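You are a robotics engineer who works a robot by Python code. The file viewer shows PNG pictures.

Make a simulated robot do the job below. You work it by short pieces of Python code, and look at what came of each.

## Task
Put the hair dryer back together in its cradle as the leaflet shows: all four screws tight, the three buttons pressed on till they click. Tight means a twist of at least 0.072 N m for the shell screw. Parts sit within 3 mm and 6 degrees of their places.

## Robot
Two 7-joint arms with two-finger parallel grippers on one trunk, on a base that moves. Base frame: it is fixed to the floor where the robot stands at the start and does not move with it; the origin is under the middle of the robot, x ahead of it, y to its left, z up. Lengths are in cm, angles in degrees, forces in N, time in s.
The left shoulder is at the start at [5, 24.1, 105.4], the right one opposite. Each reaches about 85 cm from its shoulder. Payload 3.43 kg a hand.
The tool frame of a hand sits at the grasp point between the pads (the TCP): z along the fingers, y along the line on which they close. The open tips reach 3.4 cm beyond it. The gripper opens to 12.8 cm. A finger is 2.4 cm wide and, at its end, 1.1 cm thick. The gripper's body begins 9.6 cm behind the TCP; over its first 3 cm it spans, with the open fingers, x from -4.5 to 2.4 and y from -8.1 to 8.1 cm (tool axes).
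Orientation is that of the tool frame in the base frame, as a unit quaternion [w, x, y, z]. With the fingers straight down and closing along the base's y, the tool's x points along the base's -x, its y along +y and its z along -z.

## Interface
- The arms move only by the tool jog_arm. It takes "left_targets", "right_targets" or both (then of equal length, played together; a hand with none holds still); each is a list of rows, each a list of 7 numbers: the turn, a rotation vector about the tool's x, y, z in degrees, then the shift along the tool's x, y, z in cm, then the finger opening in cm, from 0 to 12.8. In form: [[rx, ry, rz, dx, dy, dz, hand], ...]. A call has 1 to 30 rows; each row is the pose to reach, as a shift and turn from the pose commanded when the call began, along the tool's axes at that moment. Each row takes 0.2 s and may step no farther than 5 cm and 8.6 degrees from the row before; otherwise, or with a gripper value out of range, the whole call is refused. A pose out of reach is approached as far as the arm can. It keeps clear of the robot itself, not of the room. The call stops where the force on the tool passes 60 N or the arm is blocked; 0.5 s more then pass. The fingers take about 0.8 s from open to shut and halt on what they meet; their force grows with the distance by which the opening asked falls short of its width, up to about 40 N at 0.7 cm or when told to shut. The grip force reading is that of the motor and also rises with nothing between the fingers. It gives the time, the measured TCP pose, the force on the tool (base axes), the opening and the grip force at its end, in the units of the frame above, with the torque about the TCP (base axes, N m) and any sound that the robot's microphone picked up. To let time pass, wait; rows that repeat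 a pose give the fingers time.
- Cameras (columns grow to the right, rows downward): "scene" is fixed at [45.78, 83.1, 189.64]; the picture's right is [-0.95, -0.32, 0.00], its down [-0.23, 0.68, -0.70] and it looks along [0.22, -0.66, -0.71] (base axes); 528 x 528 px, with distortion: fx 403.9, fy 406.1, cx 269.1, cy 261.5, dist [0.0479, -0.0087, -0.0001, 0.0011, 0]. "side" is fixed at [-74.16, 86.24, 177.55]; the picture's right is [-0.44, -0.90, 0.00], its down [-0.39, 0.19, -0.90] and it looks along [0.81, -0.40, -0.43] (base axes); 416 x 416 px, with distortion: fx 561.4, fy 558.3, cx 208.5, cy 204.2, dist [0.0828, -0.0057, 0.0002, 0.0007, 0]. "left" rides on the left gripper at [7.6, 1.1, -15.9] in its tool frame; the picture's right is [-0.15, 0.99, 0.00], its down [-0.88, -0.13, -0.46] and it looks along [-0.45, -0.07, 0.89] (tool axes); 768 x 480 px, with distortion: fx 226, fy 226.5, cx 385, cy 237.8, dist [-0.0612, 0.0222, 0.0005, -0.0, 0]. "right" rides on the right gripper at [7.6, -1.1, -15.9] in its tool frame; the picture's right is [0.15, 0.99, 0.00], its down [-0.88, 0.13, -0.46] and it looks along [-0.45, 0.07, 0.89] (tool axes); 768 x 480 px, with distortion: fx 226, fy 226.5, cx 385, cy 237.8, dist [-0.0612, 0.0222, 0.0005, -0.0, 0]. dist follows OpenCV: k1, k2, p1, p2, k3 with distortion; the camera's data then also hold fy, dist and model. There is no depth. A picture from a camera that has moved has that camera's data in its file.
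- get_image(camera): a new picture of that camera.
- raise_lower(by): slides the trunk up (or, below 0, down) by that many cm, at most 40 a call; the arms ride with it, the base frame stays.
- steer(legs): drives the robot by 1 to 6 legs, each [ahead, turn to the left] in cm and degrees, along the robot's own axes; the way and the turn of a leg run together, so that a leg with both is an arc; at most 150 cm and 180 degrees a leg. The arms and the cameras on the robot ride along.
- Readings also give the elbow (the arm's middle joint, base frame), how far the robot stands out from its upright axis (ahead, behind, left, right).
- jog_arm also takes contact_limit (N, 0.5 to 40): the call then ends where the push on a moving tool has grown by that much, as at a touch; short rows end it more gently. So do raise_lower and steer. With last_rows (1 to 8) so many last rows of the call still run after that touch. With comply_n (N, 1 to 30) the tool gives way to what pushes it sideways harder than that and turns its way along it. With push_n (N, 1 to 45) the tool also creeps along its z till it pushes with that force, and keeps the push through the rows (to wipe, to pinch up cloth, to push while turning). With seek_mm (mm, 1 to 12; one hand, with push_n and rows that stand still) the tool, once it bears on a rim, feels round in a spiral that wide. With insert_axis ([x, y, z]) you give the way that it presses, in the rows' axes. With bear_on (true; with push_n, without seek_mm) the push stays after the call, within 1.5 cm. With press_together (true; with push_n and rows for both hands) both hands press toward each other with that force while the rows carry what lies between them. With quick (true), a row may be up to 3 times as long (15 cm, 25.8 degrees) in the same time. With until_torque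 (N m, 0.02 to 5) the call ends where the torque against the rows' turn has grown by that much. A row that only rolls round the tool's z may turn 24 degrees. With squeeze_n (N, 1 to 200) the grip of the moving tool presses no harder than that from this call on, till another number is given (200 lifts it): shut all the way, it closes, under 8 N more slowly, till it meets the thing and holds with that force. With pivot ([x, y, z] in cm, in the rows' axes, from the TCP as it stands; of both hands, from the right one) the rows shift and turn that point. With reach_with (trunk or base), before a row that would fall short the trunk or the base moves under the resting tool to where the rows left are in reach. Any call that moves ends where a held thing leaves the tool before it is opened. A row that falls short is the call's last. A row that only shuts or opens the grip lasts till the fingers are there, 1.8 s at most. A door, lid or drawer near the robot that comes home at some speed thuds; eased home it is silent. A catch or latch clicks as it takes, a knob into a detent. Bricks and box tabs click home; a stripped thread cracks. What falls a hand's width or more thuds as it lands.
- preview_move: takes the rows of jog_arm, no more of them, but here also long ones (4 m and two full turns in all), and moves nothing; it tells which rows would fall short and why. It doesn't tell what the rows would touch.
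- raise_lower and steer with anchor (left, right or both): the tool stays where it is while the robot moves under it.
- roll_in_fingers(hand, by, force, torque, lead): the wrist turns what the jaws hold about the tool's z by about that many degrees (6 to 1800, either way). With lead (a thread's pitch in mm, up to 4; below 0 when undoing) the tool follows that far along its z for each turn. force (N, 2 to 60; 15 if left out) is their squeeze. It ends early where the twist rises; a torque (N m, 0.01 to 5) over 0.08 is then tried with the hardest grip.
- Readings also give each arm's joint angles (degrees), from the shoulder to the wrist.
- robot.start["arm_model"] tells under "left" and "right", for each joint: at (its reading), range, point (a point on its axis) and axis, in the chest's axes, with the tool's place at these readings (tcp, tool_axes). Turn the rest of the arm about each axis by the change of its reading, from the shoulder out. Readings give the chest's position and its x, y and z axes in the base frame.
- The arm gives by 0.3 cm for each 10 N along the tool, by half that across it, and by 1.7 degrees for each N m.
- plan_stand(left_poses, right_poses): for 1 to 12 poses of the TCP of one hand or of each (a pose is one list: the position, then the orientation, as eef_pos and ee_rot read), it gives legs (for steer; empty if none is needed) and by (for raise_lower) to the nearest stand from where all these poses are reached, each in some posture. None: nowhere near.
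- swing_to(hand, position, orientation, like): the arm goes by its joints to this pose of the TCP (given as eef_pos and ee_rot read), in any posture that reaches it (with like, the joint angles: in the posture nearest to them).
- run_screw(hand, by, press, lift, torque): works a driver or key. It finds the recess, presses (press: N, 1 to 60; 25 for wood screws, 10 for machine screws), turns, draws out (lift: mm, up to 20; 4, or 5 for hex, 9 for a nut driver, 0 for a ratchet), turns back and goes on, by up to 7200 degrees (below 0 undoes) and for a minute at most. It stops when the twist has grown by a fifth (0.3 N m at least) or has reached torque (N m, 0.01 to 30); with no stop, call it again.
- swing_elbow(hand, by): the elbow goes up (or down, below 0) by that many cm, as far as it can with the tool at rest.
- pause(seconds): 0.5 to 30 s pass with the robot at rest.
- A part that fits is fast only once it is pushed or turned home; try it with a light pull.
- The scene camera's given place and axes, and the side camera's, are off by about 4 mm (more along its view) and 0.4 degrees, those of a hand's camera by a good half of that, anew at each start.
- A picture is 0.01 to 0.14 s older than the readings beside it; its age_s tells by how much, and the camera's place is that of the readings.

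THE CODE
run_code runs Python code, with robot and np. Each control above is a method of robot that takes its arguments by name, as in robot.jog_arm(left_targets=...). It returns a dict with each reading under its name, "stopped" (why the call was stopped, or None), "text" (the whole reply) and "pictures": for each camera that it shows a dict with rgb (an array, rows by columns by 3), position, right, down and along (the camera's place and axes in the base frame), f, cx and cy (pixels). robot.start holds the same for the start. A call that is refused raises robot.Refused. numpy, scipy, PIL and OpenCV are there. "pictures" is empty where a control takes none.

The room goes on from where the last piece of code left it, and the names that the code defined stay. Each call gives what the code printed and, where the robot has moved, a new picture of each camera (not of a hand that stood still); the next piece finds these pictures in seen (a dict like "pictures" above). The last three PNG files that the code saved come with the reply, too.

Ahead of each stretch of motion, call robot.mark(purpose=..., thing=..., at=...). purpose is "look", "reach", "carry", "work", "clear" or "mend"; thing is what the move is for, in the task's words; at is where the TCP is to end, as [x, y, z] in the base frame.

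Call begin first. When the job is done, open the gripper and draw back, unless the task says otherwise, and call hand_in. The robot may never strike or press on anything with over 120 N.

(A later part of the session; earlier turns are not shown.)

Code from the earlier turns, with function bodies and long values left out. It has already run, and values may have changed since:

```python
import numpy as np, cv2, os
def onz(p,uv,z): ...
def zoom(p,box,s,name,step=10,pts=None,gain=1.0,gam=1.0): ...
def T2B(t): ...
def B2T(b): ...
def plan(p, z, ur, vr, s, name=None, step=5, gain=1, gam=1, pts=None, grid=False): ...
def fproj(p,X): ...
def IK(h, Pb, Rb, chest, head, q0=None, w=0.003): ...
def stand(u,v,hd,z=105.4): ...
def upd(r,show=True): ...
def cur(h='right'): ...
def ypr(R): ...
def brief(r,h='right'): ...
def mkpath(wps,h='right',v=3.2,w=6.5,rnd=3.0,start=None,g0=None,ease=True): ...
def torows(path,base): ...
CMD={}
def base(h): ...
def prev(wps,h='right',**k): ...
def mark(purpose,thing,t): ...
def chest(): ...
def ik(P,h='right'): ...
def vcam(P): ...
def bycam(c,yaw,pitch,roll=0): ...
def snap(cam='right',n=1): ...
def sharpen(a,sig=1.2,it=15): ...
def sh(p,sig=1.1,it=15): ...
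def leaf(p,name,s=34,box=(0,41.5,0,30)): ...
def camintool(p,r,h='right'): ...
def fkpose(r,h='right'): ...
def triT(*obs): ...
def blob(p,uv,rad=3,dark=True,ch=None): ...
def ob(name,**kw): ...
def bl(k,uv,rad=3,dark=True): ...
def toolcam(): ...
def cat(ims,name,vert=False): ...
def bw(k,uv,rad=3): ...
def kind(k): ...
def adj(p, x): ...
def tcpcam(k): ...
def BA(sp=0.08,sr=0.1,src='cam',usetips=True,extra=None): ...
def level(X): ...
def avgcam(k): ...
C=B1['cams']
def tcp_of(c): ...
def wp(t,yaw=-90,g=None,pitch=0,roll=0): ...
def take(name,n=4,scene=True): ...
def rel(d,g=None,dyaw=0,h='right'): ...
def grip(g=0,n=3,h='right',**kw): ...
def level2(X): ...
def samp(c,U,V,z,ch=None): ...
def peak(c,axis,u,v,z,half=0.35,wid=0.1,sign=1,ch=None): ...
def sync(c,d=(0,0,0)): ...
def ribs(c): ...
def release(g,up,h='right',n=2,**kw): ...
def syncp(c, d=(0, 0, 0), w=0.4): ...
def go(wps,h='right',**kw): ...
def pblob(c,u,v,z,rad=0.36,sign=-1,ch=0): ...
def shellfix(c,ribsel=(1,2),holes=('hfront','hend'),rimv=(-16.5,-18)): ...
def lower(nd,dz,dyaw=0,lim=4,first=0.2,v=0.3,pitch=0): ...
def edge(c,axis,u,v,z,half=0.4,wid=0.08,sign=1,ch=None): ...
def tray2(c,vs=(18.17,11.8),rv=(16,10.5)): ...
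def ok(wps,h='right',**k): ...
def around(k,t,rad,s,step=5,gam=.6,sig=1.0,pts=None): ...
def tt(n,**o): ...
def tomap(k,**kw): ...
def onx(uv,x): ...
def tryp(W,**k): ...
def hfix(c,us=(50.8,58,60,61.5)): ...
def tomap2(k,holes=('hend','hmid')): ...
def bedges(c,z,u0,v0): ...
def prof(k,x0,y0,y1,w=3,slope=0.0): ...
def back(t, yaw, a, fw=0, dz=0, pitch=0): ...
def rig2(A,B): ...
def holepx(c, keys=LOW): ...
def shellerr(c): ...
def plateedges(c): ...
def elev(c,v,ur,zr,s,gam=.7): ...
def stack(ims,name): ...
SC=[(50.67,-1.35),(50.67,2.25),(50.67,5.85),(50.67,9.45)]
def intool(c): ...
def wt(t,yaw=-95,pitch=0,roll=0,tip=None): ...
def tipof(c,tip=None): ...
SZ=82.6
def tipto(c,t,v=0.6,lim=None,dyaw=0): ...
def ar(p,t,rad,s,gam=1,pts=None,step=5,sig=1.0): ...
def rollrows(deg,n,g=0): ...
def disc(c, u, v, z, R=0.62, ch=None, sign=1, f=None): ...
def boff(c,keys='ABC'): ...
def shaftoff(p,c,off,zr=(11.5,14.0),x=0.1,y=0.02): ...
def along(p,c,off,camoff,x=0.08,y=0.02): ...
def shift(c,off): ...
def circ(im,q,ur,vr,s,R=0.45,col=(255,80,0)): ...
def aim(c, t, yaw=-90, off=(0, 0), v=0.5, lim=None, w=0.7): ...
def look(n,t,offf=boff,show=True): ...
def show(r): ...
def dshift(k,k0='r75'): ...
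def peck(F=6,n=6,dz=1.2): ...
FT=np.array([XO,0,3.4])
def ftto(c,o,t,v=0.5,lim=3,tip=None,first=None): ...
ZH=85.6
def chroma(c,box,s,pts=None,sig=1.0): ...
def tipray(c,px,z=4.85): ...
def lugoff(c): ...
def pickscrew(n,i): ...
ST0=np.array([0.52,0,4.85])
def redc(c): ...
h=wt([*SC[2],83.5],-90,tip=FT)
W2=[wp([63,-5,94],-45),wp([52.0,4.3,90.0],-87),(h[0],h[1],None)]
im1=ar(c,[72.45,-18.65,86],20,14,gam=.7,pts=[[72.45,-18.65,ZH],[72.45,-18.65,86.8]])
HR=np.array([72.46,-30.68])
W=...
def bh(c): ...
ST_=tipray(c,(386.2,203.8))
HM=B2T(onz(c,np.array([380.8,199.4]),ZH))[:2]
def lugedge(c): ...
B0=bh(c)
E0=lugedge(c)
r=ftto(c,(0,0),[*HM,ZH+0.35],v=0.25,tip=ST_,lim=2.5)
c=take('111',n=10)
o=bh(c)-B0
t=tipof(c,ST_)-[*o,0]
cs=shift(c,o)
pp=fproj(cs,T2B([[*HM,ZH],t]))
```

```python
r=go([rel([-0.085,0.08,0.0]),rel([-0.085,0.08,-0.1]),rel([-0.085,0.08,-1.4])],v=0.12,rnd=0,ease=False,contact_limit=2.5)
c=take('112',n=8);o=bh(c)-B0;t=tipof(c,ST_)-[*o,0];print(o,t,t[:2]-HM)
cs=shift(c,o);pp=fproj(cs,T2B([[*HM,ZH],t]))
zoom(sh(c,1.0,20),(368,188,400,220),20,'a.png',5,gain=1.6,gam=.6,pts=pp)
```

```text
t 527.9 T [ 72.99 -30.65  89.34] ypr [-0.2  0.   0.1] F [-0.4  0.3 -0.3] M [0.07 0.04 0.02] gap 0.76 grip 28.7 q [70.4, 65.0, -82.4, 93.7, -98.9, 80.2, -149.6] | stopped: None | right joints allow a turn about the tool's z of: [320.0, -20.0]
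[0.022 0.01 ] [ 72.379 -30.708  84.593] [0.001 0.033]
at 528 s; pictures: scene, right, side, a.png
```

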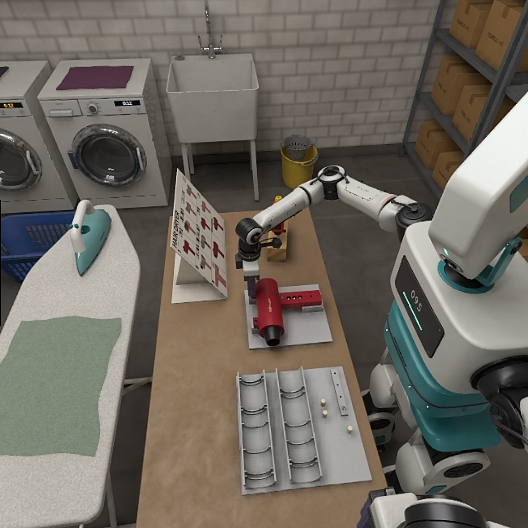

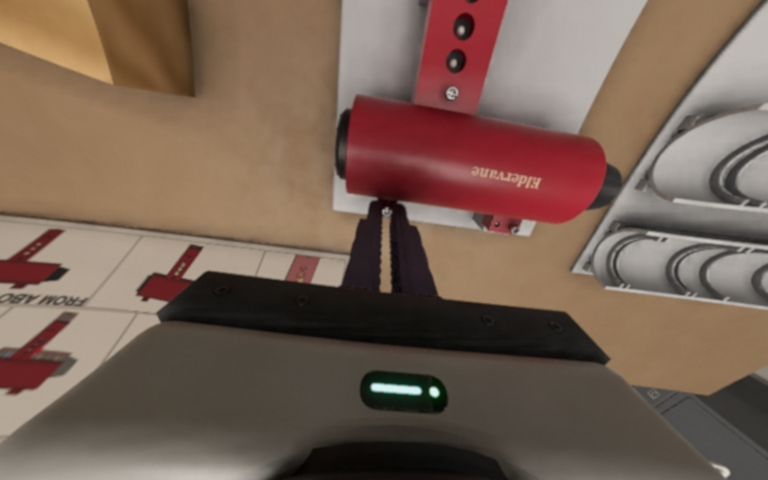

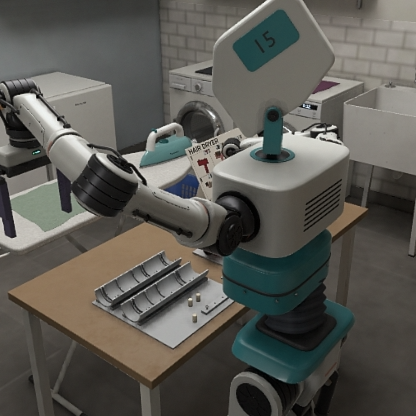

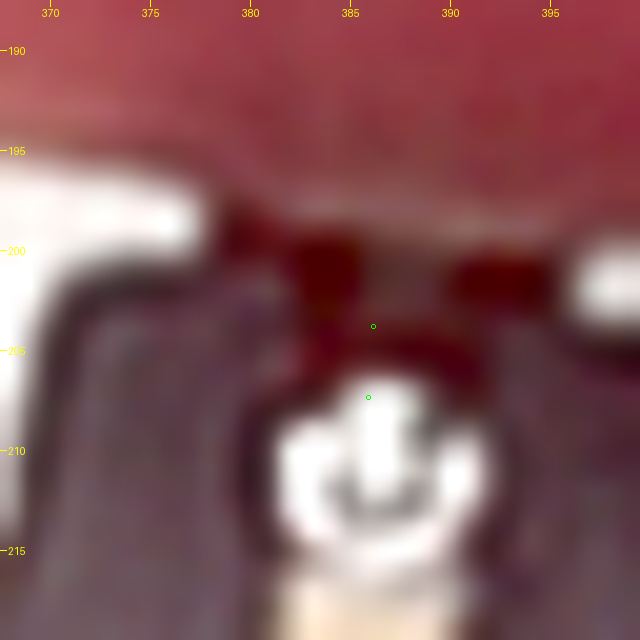

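```python
mark('clear','screw',[73.0,-30.65,93.5])
r=grip(1.7,2);CMD.pop('right',None)
h=wt([*SC[3],83.5],-90,tip=FT)
W=[wp([73.0,-30.65,93.4],0)]
W2=[wp([63,-11,94.5],-45),wp([52.0,7.5,90.0],-87),(h[0],h[1],None)]
ok(W+W2)
assert r['right_grip_force']<3
go(W,v=1.6)
c=take('113')
im1=ar(c,[72.42,-30.7,86],20,14,gam=.7,pts=[[72.42,-30.7,ZH],[72.42,-30.7,86.8]])
mark('reach','screw',B2T(h[0]))
go(W2,v=3.0,w=7,rnd=1.5)
c=take('114');o=boff(c,'BC');print(o,boff(c,'A'),tipof(c,FT)-[*o,0],ypr(tcp_of(c)[1]))
cat([im1,ar(shift(c,o),[*SC[3],SZ],28,10,pts=[[*SC[3],SZ],tipof(c,FT)-[*o,0]])],'a.png')
```

```text
t 528.9 T [ 73.   -30.66  89.34] ypr [-0.2  0.   0.1] F [ 1.  -0.5  0.7] M [-0.02 -0.01  0.01] gap 1.7 grip 0.1 q [70.3, 65.0, -82.4, 93.6, -98.9, 80.2, -149.6] | stopped: None | right joints allow a turn about the tool's z of: [320.0, -20.0]
t 530.4 T [ 72.9  -30.59  93.39] ypr [-0.2  0.   0.2] F [-0.1 -0.   0.1] M [ 0.    0.   -0.02] gap 1.7 grip 0.1 q [73.9, 66.2, -80.1, 95.6, -96.8, 85.6, -149.3] | stopped: None | right joints allow a turn about the tool's z of: [320.0, -20.0]
t 534.5 T [50.57  8.79 86.84] ypr [-90.   -0.1   0.1] F [1.1 0.4 0. ] M [ 0.04 -0.02  0.01] gap 1.7 grip 0.0 q [61.0, 10.6, -93.3, 119.0, -119.3, 96.3, 18.8] | stopped: None | right joints allow a turn about the tool's z of: [160.0, -200.0]
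[-0.011  0.009] [-0.022  0.016] [50.478  9.333 83.494] [-89.912  -0.045   0.083]
at 534 s; pictures: scene, right, side, a.png
```

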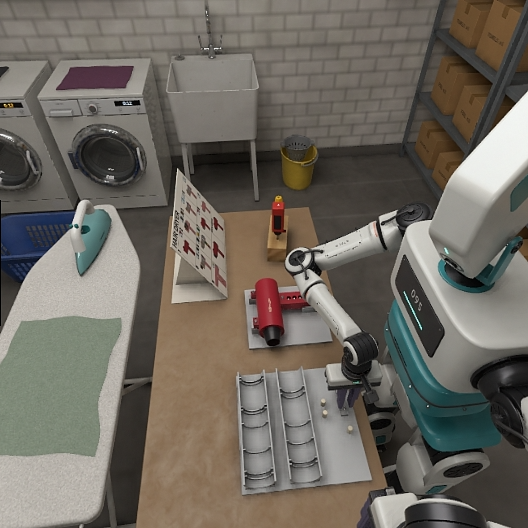

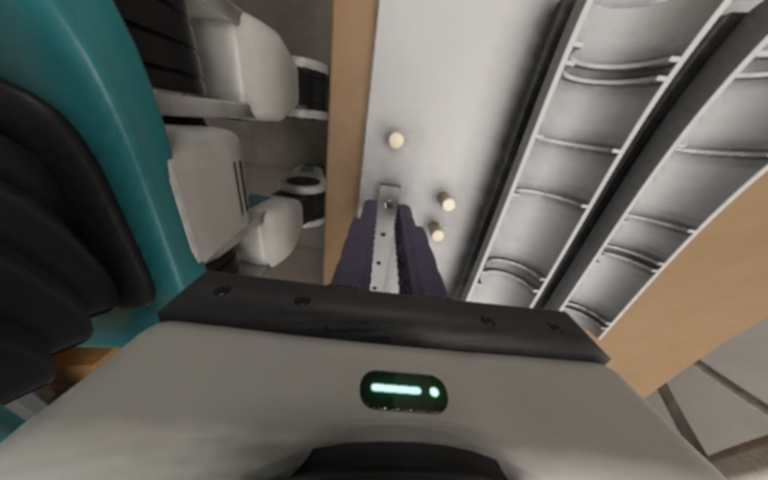

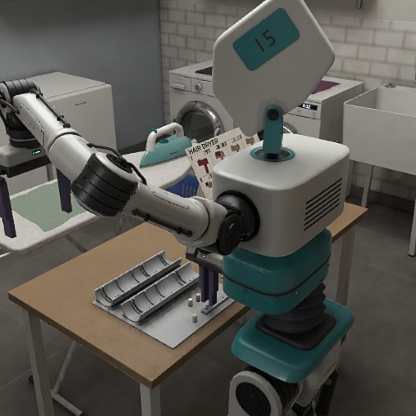

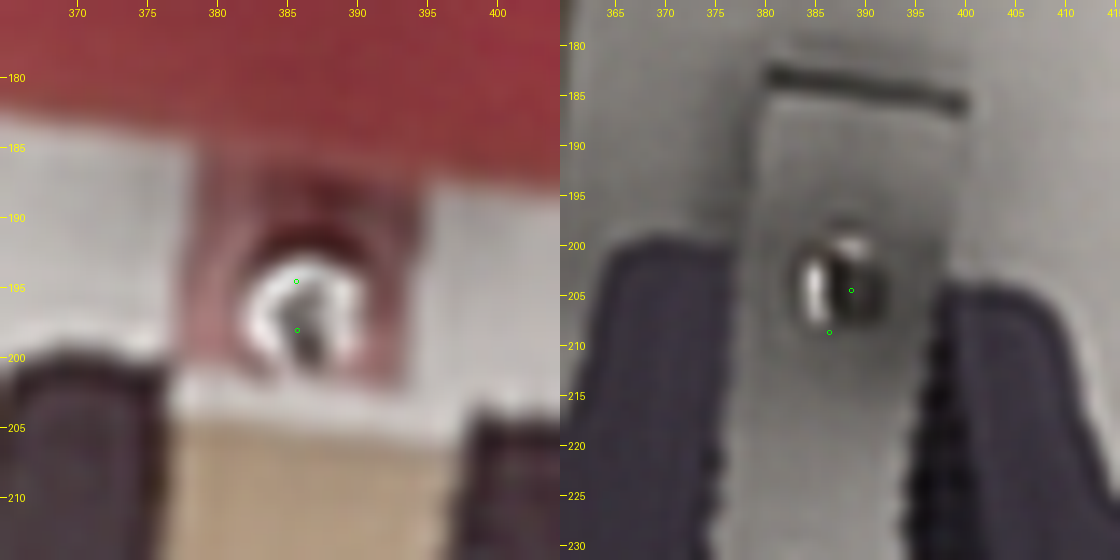

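```python
def pickscrew(n,i,keys='BC',u=50.655):
    c=C['r'+n];o=boff(c,keys);tg=np.array([u,SC[i][1],82.02])
    r=ftto(c,o,tg)
    c=take(n+'b');o=boff(c,keys);ft=tipof(c,FT)-[*o,0];print('at',(ft-tg).round(2))
    if abs(ft[0]-tg[0])>0.13 or abs(ft[1]-tg[1])>0.2 or abs(ft[2]-tg[2])>0.2:
        r=ftto(c,o,tg,v=0.2);c=take(n+'b');o=boff(c,keys);ft=tipof(c,FT)-[*o,0];print('at',(ft-tg).round(2))
    r=grip(0,2,squeeze_n=12)
    assert 0.7<r['right_finger_gap']<0.95
    return ft-tg
e=pickscrew('114',3,'AB',50.61)
HE=np.array([53.42,-27.35])
W=[rel([0,0,3.3]),wt([52,6,86.5],-90,tip=ST0),wt([56,-14,88.5],-90,tip=ST0),wt([53.9,-26.0,88.2],-90,tip=ST0),wt([HE[0]+0.35,HE[1],86.7],-90,tip=ST0)]
ok(W)
mark('carry','screw',B2T(W[-1][0]))
go(W[:1],v=1.0)
c=take('115',n=8)
go(W[1:],v=2.6,w=7,rnd=1.2)
c=take('116',n=10);t=tipof(c,ST0);print(t.round(2),ypr(tcp_of(c)[1]))
pp=fproj(c,T2B([[*HE,ZH],t]));print(pp)
cat([zoom(sh(c,1.0,20),(368,188,400,220),18,None,5,pts=pp,gain=1.3,gam=.6),zoom(sh(C['r115'],1.0,20),(368,188,400,220),18,None,5,pts=pp[1:],gam=1)],'a.png')
```

```text
t 535.8 T [50.61  9.09 85.39] ypr [-89.8  -0.1   0.1] F [0.1 0.4 0.3] M [-0.02  0.01  0.03] gap 1.7 grip 0.0 q [59.9, 10.5, -94.8, 117.3, -121.0, 94.6, 17.9] | stopped: None | right joints allow a turn about the tool's z of: [170.0, -200.0]
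at [-0.04  0.06  0.07]
t 537.0 T [50.59  9.19 85.53] ypr [-89.8  -0.1   0.1] F [-0.5 -0.6 -0.7] M [-0.02 -0.02  0.  ] gap 0.85 grip 9.3 q [59.9, 10.3, -94.7, 117.1, -121.0, 94.6, 17.9] | stopped: None | right joints allow a turn about the tool's z of: [170.0, -200.0]
t 538.6 T [50.68  8.99 88.73] ypr [-89.8  -0.1   0.1] F [-0.1  0.4 -0.1] M [-0.03 -0.01 -0.04] gap 0.85 grip 10.0 q [62.5, 10.0, -91.2, 120.1, -116.6, 98.2, 19.7] | stopped: None | right joints allow a turn about the tool's z of: [160.0, -200.0]
t 542.5 T [ 53.45 -28.01  91.29] ypr [-89.8   0.2  -0. ] F [-0.1 -0.8  1.2] M [0.   0.01 0.02] gap 0.85 grip 9.6 q [60.3, 93.1, -81.1, 137.5, -104.8, 75.1, -42.3] | stopped: None | right joints allow a turn about the tool's z of: [210.0, -130.0]
[ 53.41 -27.5   86.54] [-89.723   0.164  -0.097]
[[386.683 198.73 ]
 [386.391 203.274]]
at 543 s; pictures: scene, right, side, a.png
```

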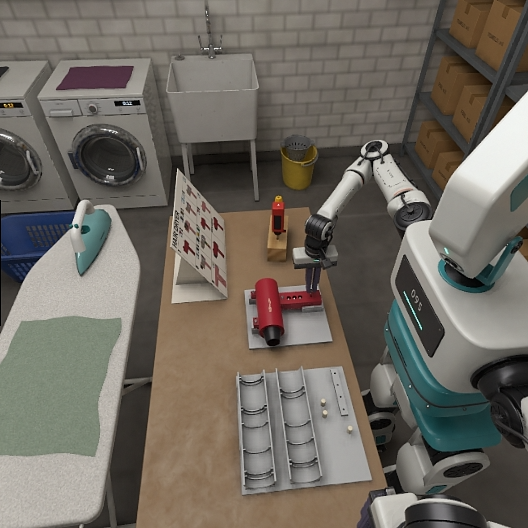

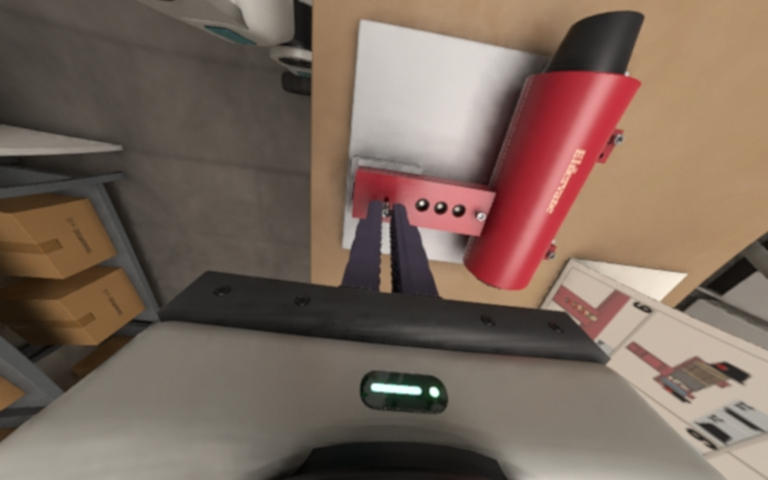

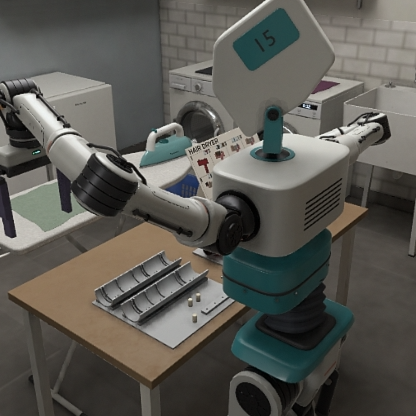

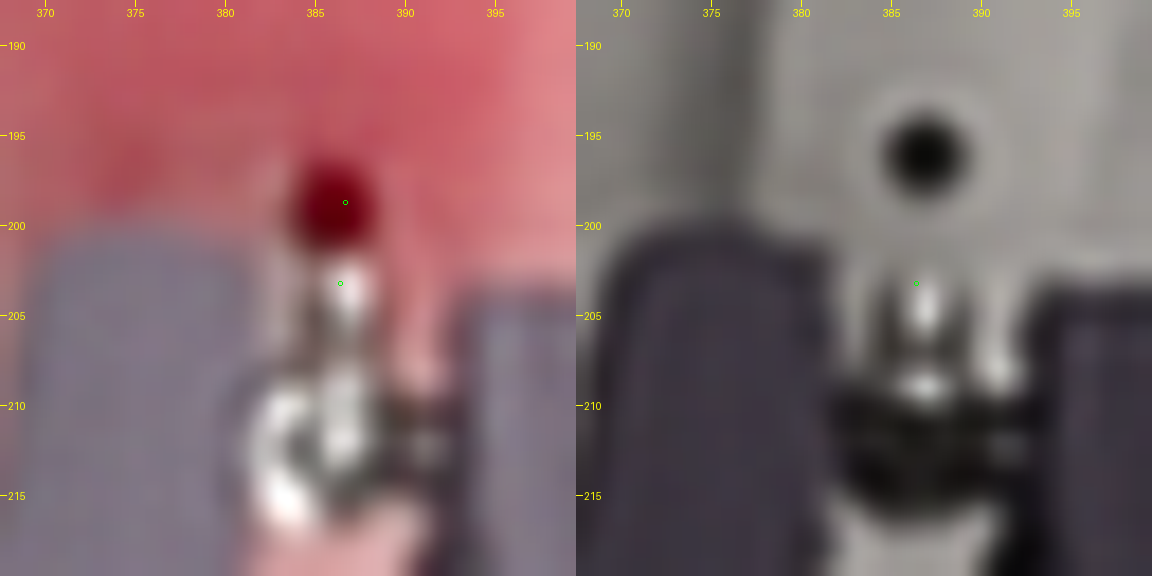

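```python
def bh(c):
    return np.mean([disc(c,u,-27.4,ZH,R=0.68,ch=0,sign=-1)[:2] for u in (57.05,58.95,60.85)],0)
ST_=tipray(c,(386.8,204.4));print(ST_)
HM=B2T(onz(c,np.array([386.0,199.1]),ZH))[:2];print(HM)
B0=bh(c);print(B0)
r=ftto(c,(0,0),[*HM,ZH+0.4],v=0.25,tip=ST_,lim=2.5)
c=take('117',n=10);o=bh(c)-B0;print(o)
t=tipof(c,ST_)-[*o,0];print(t,t[:2]-HM)
cs=shift(c,o);pp=fproj(cs,T2B([[*HM,ZH],t]))
im1=zoom(sh(c,1.0,20),(368,188,400,220),18,None,5,gain=1.3,gam=.6,pts=pp)
d=HM-t[:2]
if np.abs(d).max()<0.16:
    d=d*0.9
    r=go([rel([d[0],d[1],0.0]),rel([d[0],d[1],-0.1]),rel([d[0],d[1],84.55-t[2]])],v=0.14,rnd=0,ease=False,contact_limit=2.5)
    c=take('118',n=8);o=bh(c)-B0;t=tipof(c,ST_)-[*o,0];print(o,t,t[:2]-HM)
cs=shift(c,o);pp=fproj(cs,T2B([[*HM,ZH],t]))
cat([im1,zoom(sh(c,1.0,20),(368,188,400,220),18,None,5,gain=1.3,gam=.6,pts=pp)],'a.png')
```

```text
[0.415 0.055 4.85 ]
[ 53.359 -27.397]
[ 58.873 -27.424]
t 543.7 T [ 53.45 -27.72  91.04] ypr [-89.8   0.3   0. ] F [ 0.1 -0.6  0.5] M [ 0.02  0.02 -0.05] gap 0.85 grip 9.9 q [59.7, 92.1, -81.6, 137.4, -105.9, 74.9, -41.2] | stopped: None | right joints allow a turn about the tool's z of: [210.0, -130.0]
[ 0.038 -0.011]
[ 53.478 -27.247  86.194] [0.119 0.151]
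t 546.8 T [ 53.43 -27.91  89.87] ypr [-89.8   0.3   0. ] F [-0.3  0.7 -0.4] M [0.01 0.   0.02] gap 0.85 grip 9.7 q [58.1, 91.9, -82.7, 136.8, -107.9, 73.0, -41.1] | stopped: stopped in row 13 (right hand): the force on the tool changed by as much as was asked; the commanded pose now lies on the row's line, as far along as the tool got | right joints allow a turn about the tool's z of: [210.0, -130.0] / stopped in row 13 (right hand): the force on the tool changed by as much as was asked; the commanded pose now lies on the row's line, as far along as the tool got
[ 0.157 -0.056] [ 53.255 -27.394  85.066] [-0.104  0.003]
at 547 s; pictures: scene, right, side, a.png
```

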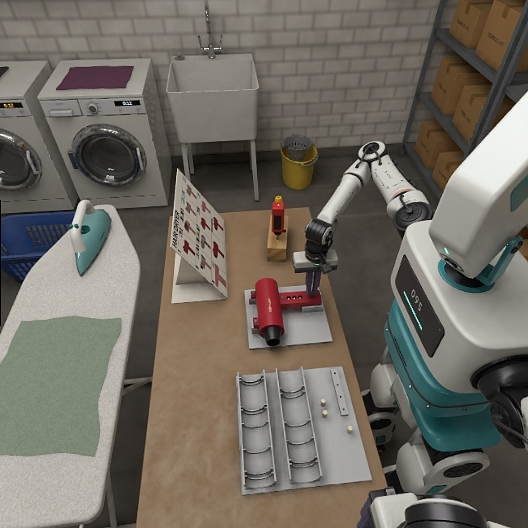

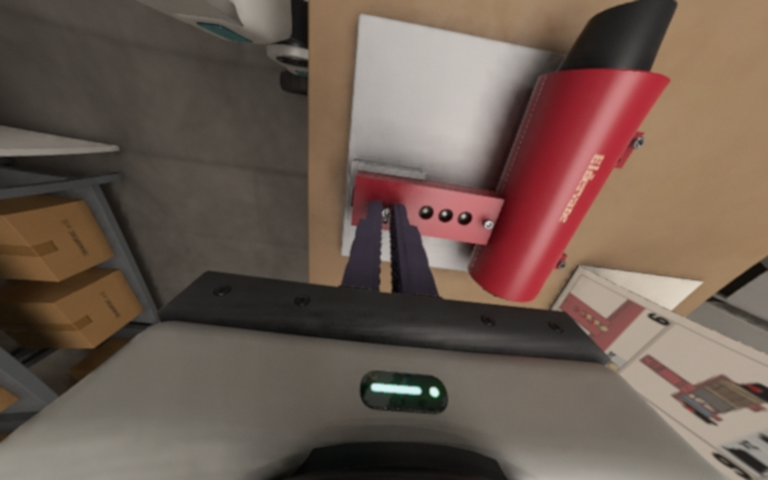

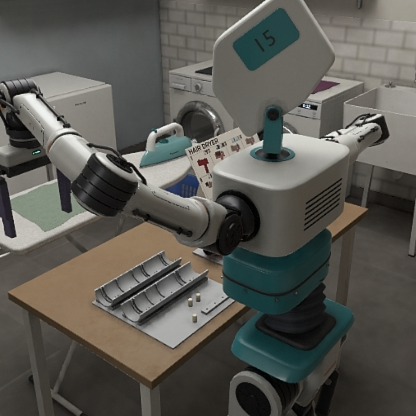

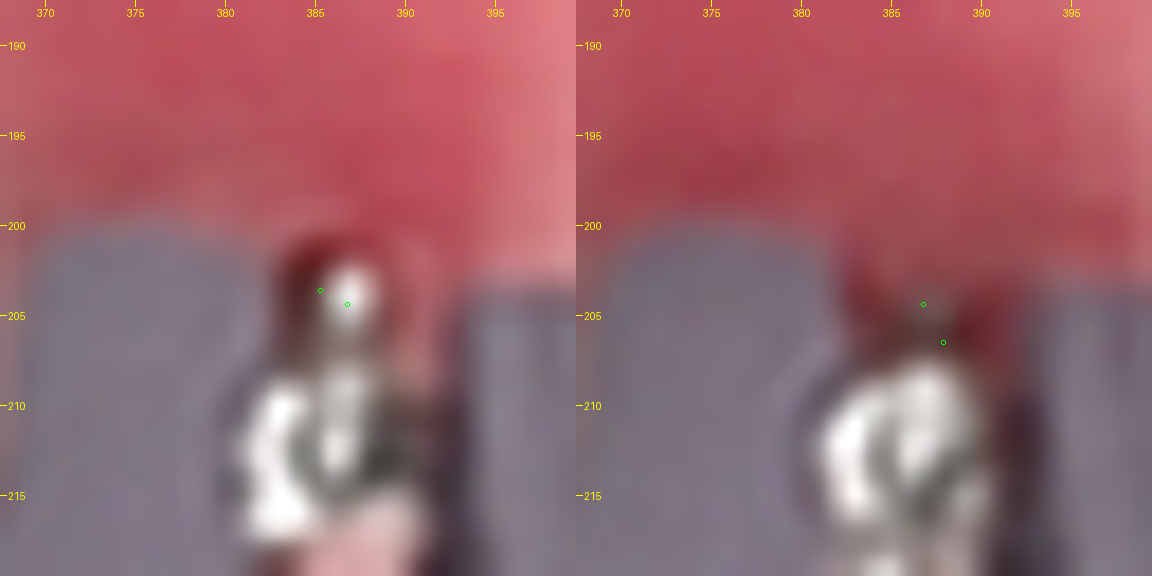

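```python
r=go([rel([0.04,0.0,-0.55])],v=0.14,rnd=0,ease=False,contact_limit=3)
c=take('119',n=8);o=bh(c)-B0;t=tipof(c,ST_)-[*o,0];print(o,t,t[:2]-HM)
cs=shift(c,o);pp=fproj(cs,T2B([[*HM,ZH],t]))
zoom(sh(c,1.0,20),(368,188,400,220),18,'a.png',5,gain=1.3,gam=.6,pts=pp)
```

```text
t 547.8 T [ 53.47 -27.85  89.36] ypr [-89.7   0.2  -0.1] F [ 0.4  0.6 -1. ] M [ 0.   -0.01  0.  ] gap 0.86 grip 10.4 q [57.6, 91.4, -83.0, 136.4, -108.5, 72.4, -40.9] | stopped: None | right joints allow a turn about the tool's z of: [210.0, -130.0]
[ 0.168 -0.062] [ 53.344 -27.349  84.592] [-0.015  0.049]
at 548 s; pictures: scene, right, side, a.png
```

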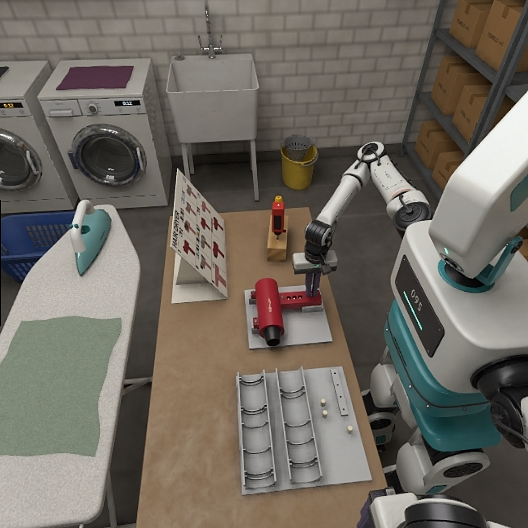

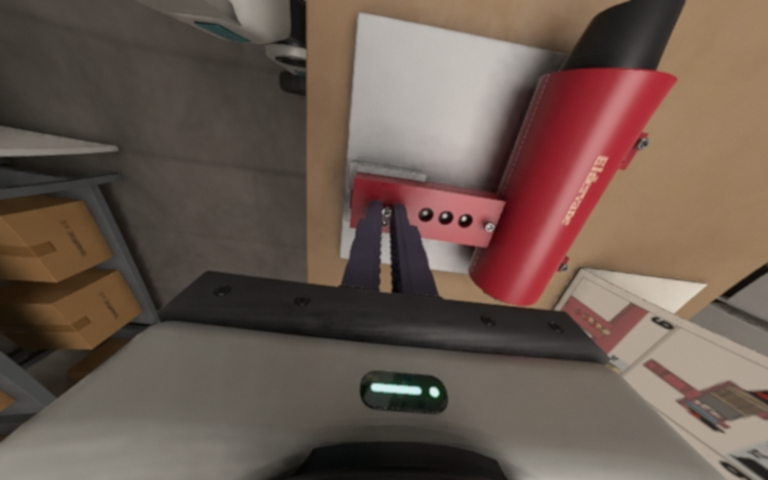

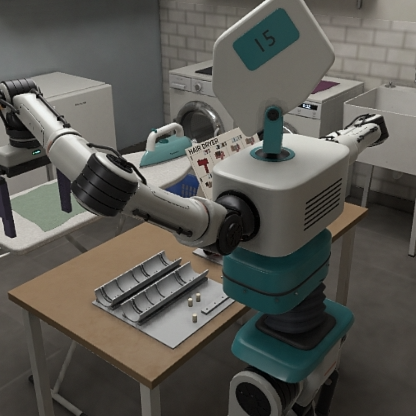

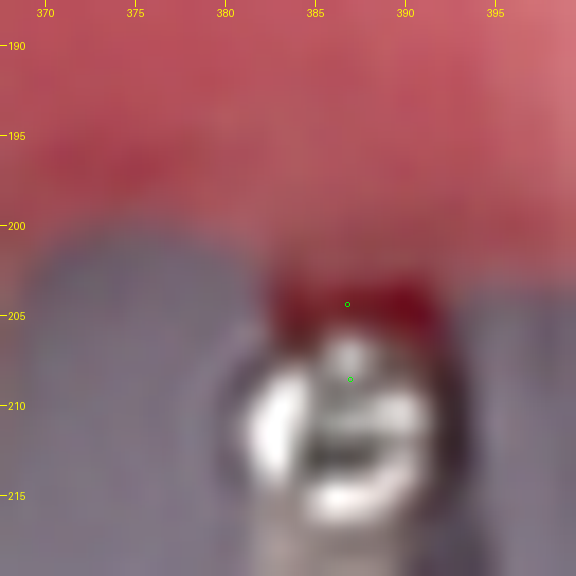

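```python
mark('clear','screw',[53.5,-27.85,93.5])
r=grip(1.7,2);CMD.pop('right',None)
W=[wp([53.6,-27.9,93.4],-90)]
W2=[wp([56.5,-36,104],-94,4),wp([60,-47,108.2],-99,6.4),wp([61.25,-54.3,107.8],-100.2,6.4)]
ok(W+W2)
assert r['right_grip_force']<3
go(W,v=1.6)
c=take('120',n=8)
mark('reach','electric driver',[61.25,-54.3,107.8])
go(W2,v=3.2,w=7,rnd=2)
c=take('121');print(B2T(tcp_of(c)[0]).round(2),ypr(tcp_of(c)[1]))
plan(sh(C['r120'],1.0,20),86.6,(50,75),(-33,-16),44,'a.png',1,gam=.7,grid=True)
cat([plan(sh(C[k],1.0,20),102.8,(57,65.5),(-59,-49),50,None,1,gam=.8,grid=True) for k in ('r72','r121')]+[zoom(sh(c,1.0,20),(355,165,415,245),6,None,5,gam=.8)],'b.png')
```

```text
t 548.8 T [ 53.46 -27.86  89.36] ypr [-89.7   0.2  -0.1] F [-0.3 -1.  -1. ] M [ 0.01 -0.02  0.02] gap 1.74 grip 0.1 q [57.6, 91.4, -83.0, 136.3, -108.5, 72.4, -40.9] | stopped: None | right joints allow a turn about the tool's z of: [210.0, -130.0]
t 550.3 T [ 53.46 -27.87  93.51] ypr [-90.1  -0.1   0.1] F [ 0.4 -0.5  0.8] M [0.02 0.01 0.  ] gap 1.74 grip 0.1 q [61.4, 94.4, -77.7, 138.8, -101.0, 77.6, -42.7] | stopped: None | right joints allow a turn about the tool's z of: [210.0, -130.0]
t 553.2 T [ 61.21 -54.35 107.66] ypr [-100.1   -0.2   -0.1] F [-0.   0.7 -0.3] M [-0.    0.01  0.02] gap 6.46 grip 0.0 q [68.7, 93.1, -55.3, 82.6, -90.3, 103.6, -88.8] | stopped: None | right joints allow a turn about the tool's z of: [260.0, -80.0]
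[ 61.08 -54.27 107.67] [-100.06    -0.287   -0.189]
at 553 s; pictures: scene, right, side, a.png, b.png
```

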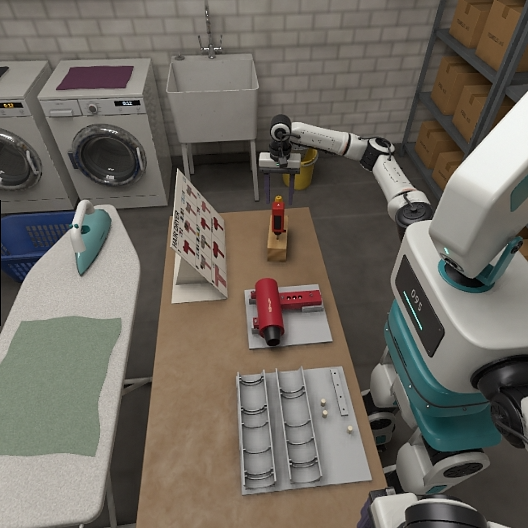

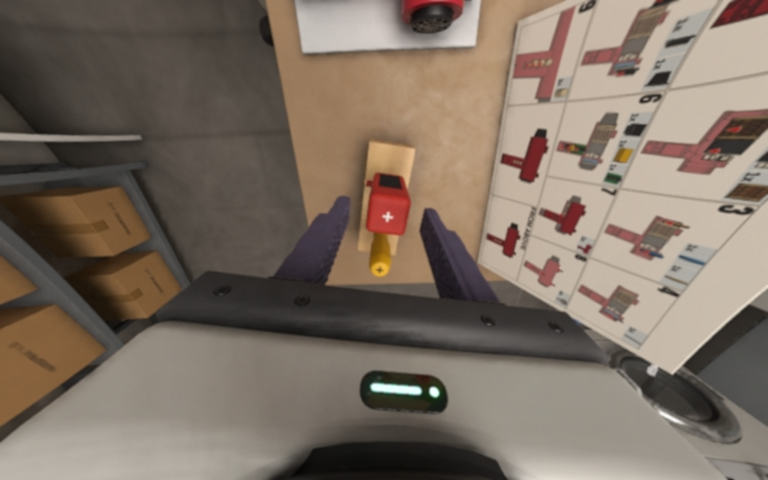

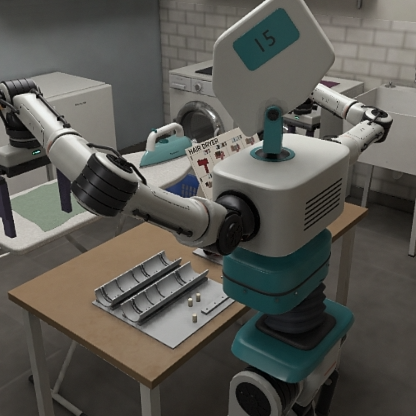

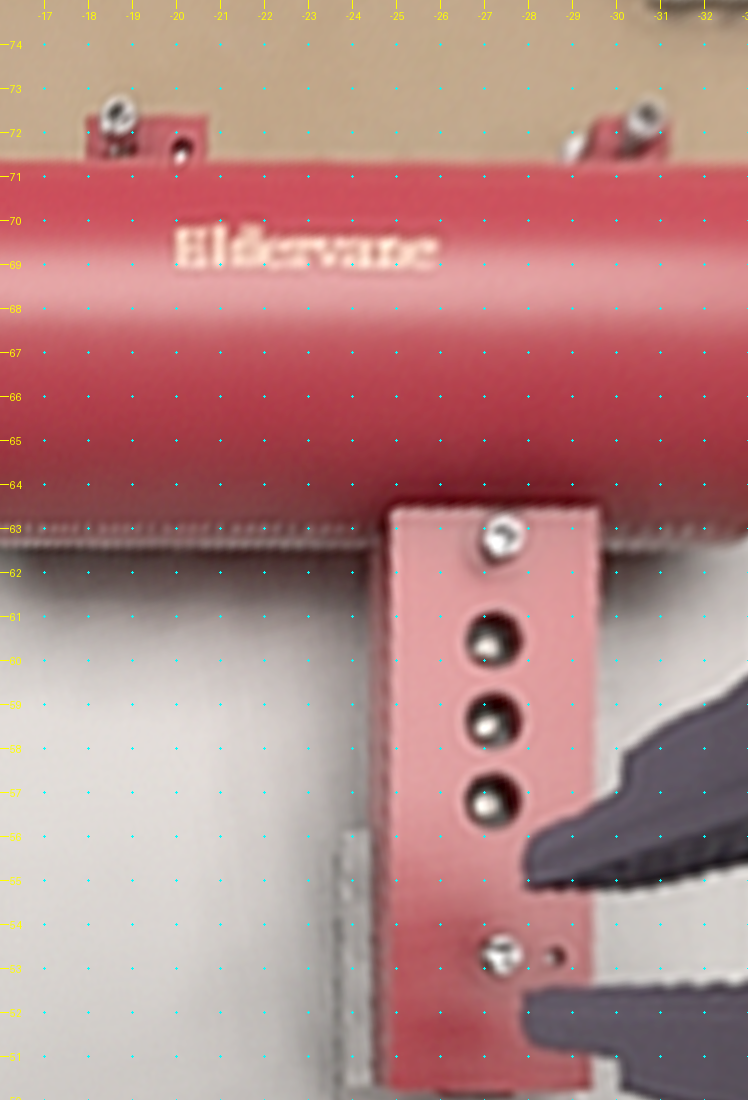

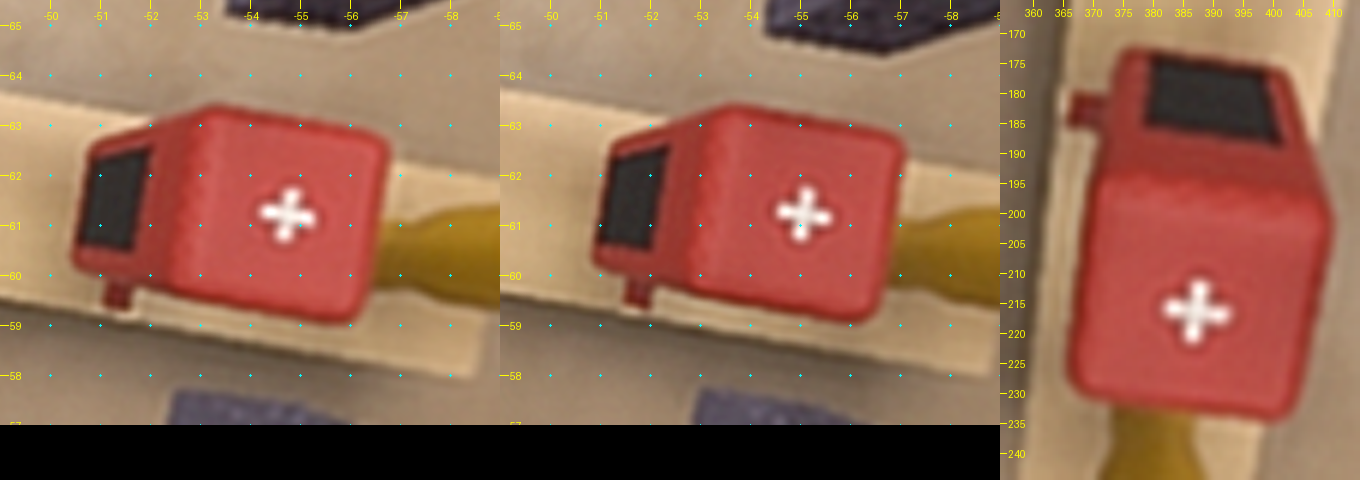

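```python
syncp(C['r121'])
DP=np.array([61.22,-55.03,97.5])
W=[wp([61.22,-55.05,105.0],-100.2,None,-0.4),wp(DP,-100.2,None,-0.4)]
ok(W)
mark('reach','electric driver',DP)
r=go(W,v=1.8,rnd=1.5)
c=take('122');P,R=tcp_of(c);print(B2T(P).round(2),ypr(R))
t_=intool(c)
a=c['rgb'].astype(np.float32)[255:290,365:405,1];e=np.clip(a-a.min()-0.5*(a.max()-a.min()),0,None);yy,xx=np.mgrid[255:290,365:405]
px=np.array([(e*xx).sum(),(e*yy).sum()])/e.sum();cr=onz(t_,px,B2T(P)[2]-102.8);print(px,cr)
if abs(cr[0])>0.15 or abs(cr[1])>0.25:
    r=go([(base('right')[0]+R@np.array([cr[0],cr[1],0]),base('right')[1],None)],v=0.2,rnd=0)
r=grip(0,2,squeeze_n=200)
c=take('123');PDRV=tcp_of(c);print(B2T(PDRV[0]).round(2),ypr(PDRV[1]))
mark('carry','electric driver',DP+[0,0,8])
CMD.pop('right',None)
r=go([rel([0,0,8.2])],v=1.3)
c=take('124',n=8);P,R=tcp_of(c);print(B2T(P).round(2),ypr(R))
cat([zoom(sh(C[k],1.0,20),(345,165,430,295),7,None,5,gam=.8) for k in ('r124','r92')],'a.png')
```

```text
t 555.1 T [ 61.39 -55.03  97.6 ] ypr [-100.4   -0.6    0.1] F [0.4 1.3 0.9] M [ 0.   -0.02 -0.02] gap 6.46 grip 0.1 q [59.0, 94.4, -65.5, 82.4, -86.3, 84.0, -89.9] | stopped: None | right joints allow a turn about the tool's z of: [260.0, -80.0]
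[ 61.35 -54.99  97.66] [-100.393   -0.61     0.008]
[385.667 268.817] [ 0.044 -0.035 -5.138]
t 556.4 T [ 61.38 -55.02  97.6 ] ypr [-100.4   -0.6    0.1] F [-0.4 -0.  -0.7] M [-0.01 -0.02  0.01] gap 4.17 grip 40.0 q [59.0, 94.4, -65.5, 82.4, -86.3, 84.0, -89.9] | stopped: None | right joints allow a turn about the tool's z of: [260.0, -80.0]
[ 61.34 -54.98  97.66] [-100.387   -0.619    0.002]
t 558.7 T [ 61.34 -54.98 105.86] ypr [-100.4   -0.7   -0.1] F [ 0.2 -0.3 -3.2] M [-0.07  0.02 -0.01] gap 4.17 grip 40.0 q [64.5, 93.4, -54.9, 81.3, -89.4, 99.8, -89.8] | stopped: None | right joints allow a turn about the tool's z of: [260.0, -80.0]
[ 61.37 -54.99 105.85] [-100.38    -0.638   -0.111]
at 559 s; pictures: scene, right, side, a.png
```

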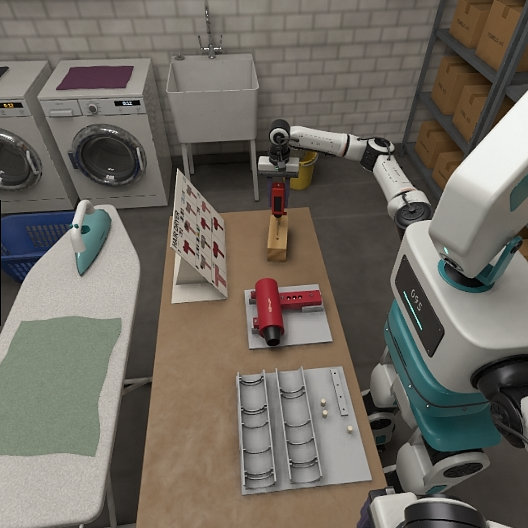

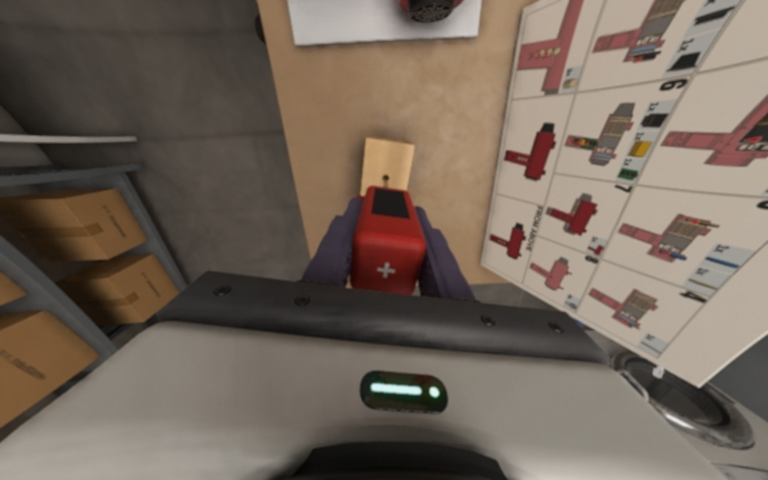

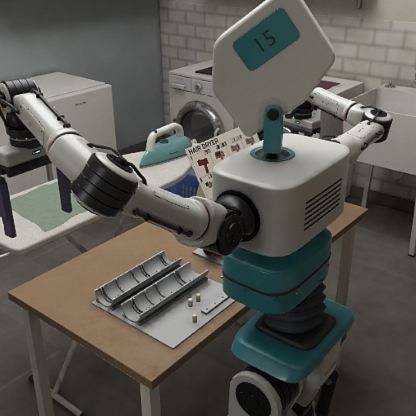

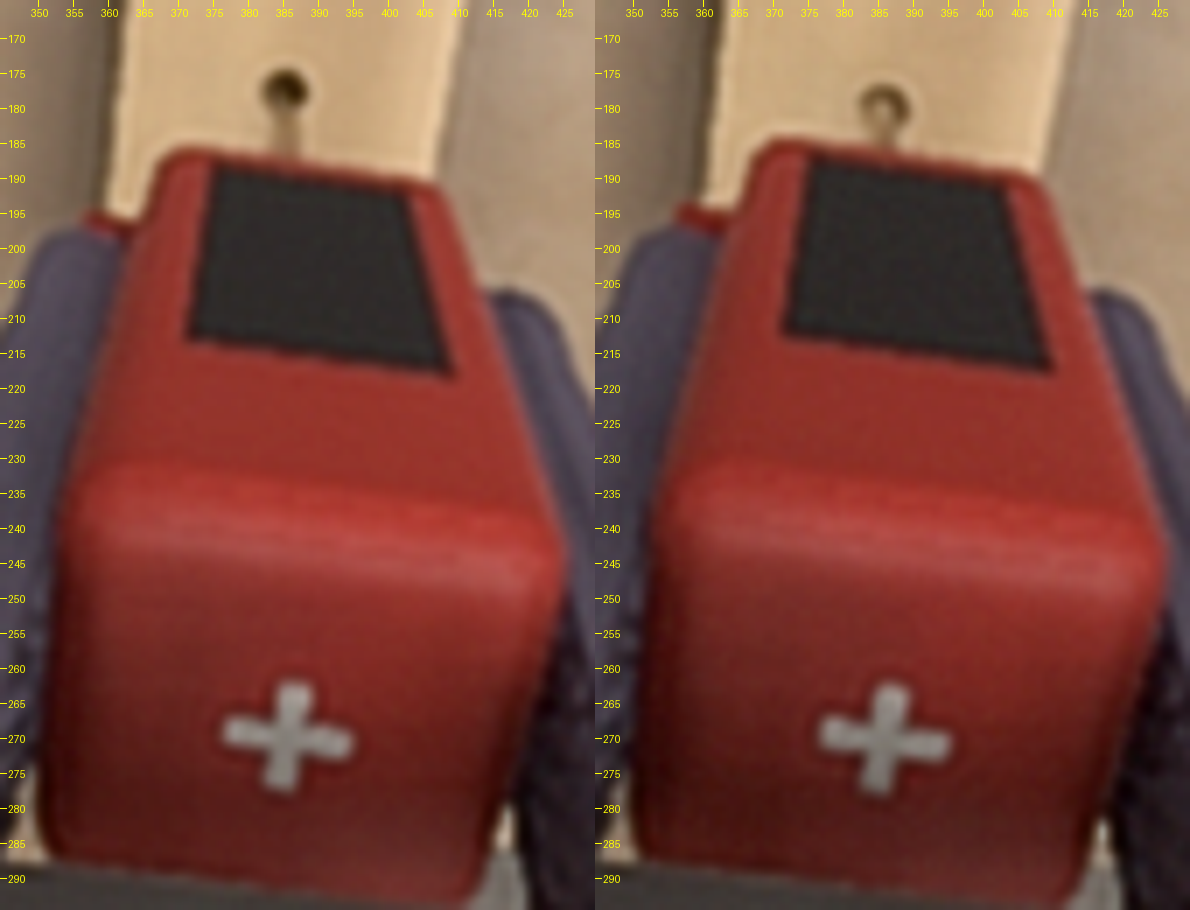

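```python
from scipy.ndimage import map_coordinates
def drv(c):
    a=c['rgb'].astype(np.float32);t_=intool(c)
    g=a[255:290,365:405,1];e=np.clip(g-g.min()-0.5*(g.max()-g.min()),0,None);yy,xx=np.mgrid[255:290,365:405]
    px=np.array([(e*xx).sum(),(e*yy).sum()])/e.sum()
    red=a[...,0]-a[...,1]
    def ed(p0,dirn,along,n,sign):
        s=np.linspace(-3,3,61);w=np.linspace(-n,n,15);P=np.array(p0)+s[:,None,None]*np.array(dirn)+w[None,:,None]*np.array(along)
        pr=map_coordinates(red,[P[...,1],P[...,0]],order=3).mean(1);g=np.gradient(pr)*sign;e=np.clip(g-0.5*g.max(),0,None)
        return np.array(p0)+(e*s).sum()/e.sum()*np.array(dirn)
    top=ed((390,215.7),(0,1),(1,0.125),14,1);bot=ed((389,189.3),(0,1),(1,0.13),9,-1)
    L=ed((373,200),(1,0),(-0.16,1),8,-1);Rr=ed((406,204),(1,0),(0.25,1),8,1)
    return px,top,bot,L,Rr
for k in ['r75','r82','r86','r90','r92','r123','r124']:
    print(k,[x.round(2).tolist() for x in drv(C[k])])
def axis(c,dz):
    px,top,bot,L,Rr=drv(c);t_=intool(c)
    a=onz(t_,px,-5.3+dz);b=onz(t_,top,-2.2+dz);d=onz(t_,bot,4.27+dz)
    return a[0],b[0],d[0]
for k,dz in [('r82',0),('r86',0.05),('r90',0.05),('r124',0.05),('r124',0.12),('r124',0.2)]:
    x=np.array(axis(C[k],dz));z=np.array([-5.3,-2.2,4.27]);x0=np.array(axis(C['r82'],0));p=np.polyfit(z,x-x0,1);print(k,dz,x.round(3),(x-x0).round(3),np.polyval(p,16.75).round(3))
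```

```text
r75 [[386.14, 269.49], [390.0, 215.3], [389.0, 189.13], [372.85, 200.0], [406.47, 204.0]]
r82 [[385.72, 271.13], [390.0, 215.75], [389.0, 189.6], [372.9, 200.0], [406.34, 204.0]]
r86 [[386.49, 269.0], [390.0, 215.27], [389.0, 189.35], [373.01, 200.0], [406.56, 204.0]]
r90 [[385.97, 269.17], [390.0, 215.26], [389.0, 189.37], [373.0, 200.0], [406.56, 204.0]]
r92 [[385.97, 269.26], [390.0, 215.24], [389.0, 189.13], [372.95, 200.0], [406.56, 204.0]]
r123 [[385.62, 268.93], [390.0, 215.73], [389.0, 190.23], [372.91, 200.0], [405.76, 204.0]]
r124 [[385.84, 269.02], [390.0, 215.78], [389.0, 190.32], [372.91, 200.0], [405.8, 204.0]]
r82 0 [0.002 2.09  2.016] [0. 0. 0.] 0.0
r86 0.05 [0.117 2.103 2.025] [0.115 0.013 0.009] -0.123
r90 0.05 [0.101 2.104 2.023] [0.099 0.014 0.008] -0.106
r124 0.05 [0.109 2.069 1.937] [ 0.107 -0.021 -0.078] -0.315
r124 0.12 [0.061 2.041 1.918] [ 0.058 -0.049 -0.097] -0.296
r124 0.2 [0.005 2.01  1.896] [ 0.003 -0.08  -0.119] -0.274
at 559 s; pictures: none, as the robot has not moved
```

```python
TIP=np.array([-0.1,0.01,17.0]);SZ2=86.65
HS={'rear':np.array([72.42,-30.7]),'front':np.array([72.44,-18.68]),'mid':np.array([62.9,-27.45]),'end':np.array([53.35,-27.43])}
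W=[wt([63.5,-50,90.3],-99),wt([71.5,-35,90.5],-92),wt([*HS['rear'],89.6],-90),wt([*HS['rear'],SZ2+1.6],-90)]
ok(W)
mark('reach','screw',B2T(W[-1][0]))
r=go(W,v=2.6,rnd=1.2)
c=take('125',n=8);t=tipof(c);print(t.round(2),ypr(tcp_of(c)[1]))
pp=fproj(c,T2B([[*HS['rear'],SZ2],t]));print(pp)
cat([zoom(sh(c,1.0,20),(370,163,402,195),18,None,5,pts=pp,gam=.8),plan(sh(c,1.0,20),SZ2,(70,75),(-32.5,-16.5),40,None,1,gam=.8,pts=[HS['rear'],HS['front']])],'a.png')
```

```text
t 561.5 T [ 72.3  -30.6  105.19] ypr [-89.8   0.1   0.1] F [-0.5  1.2 -3.3] M [ 0.01  0.04 -0.01] gap 4.17 grip 39.9 q [72.2, 64.3, -56.7, 97.6, -95.7, 107.8, -58.7] | stopped: None | right joints allow a turn about the tool's z of: [230.0, -110.0]
[ 72.28 -30.76  88.21] [-89.815   0.078   0.02 ]
[[386.244 177.362]
 [385.272 180.02 ]]
at 562 s; pictures: scene, right, side, a.png
```

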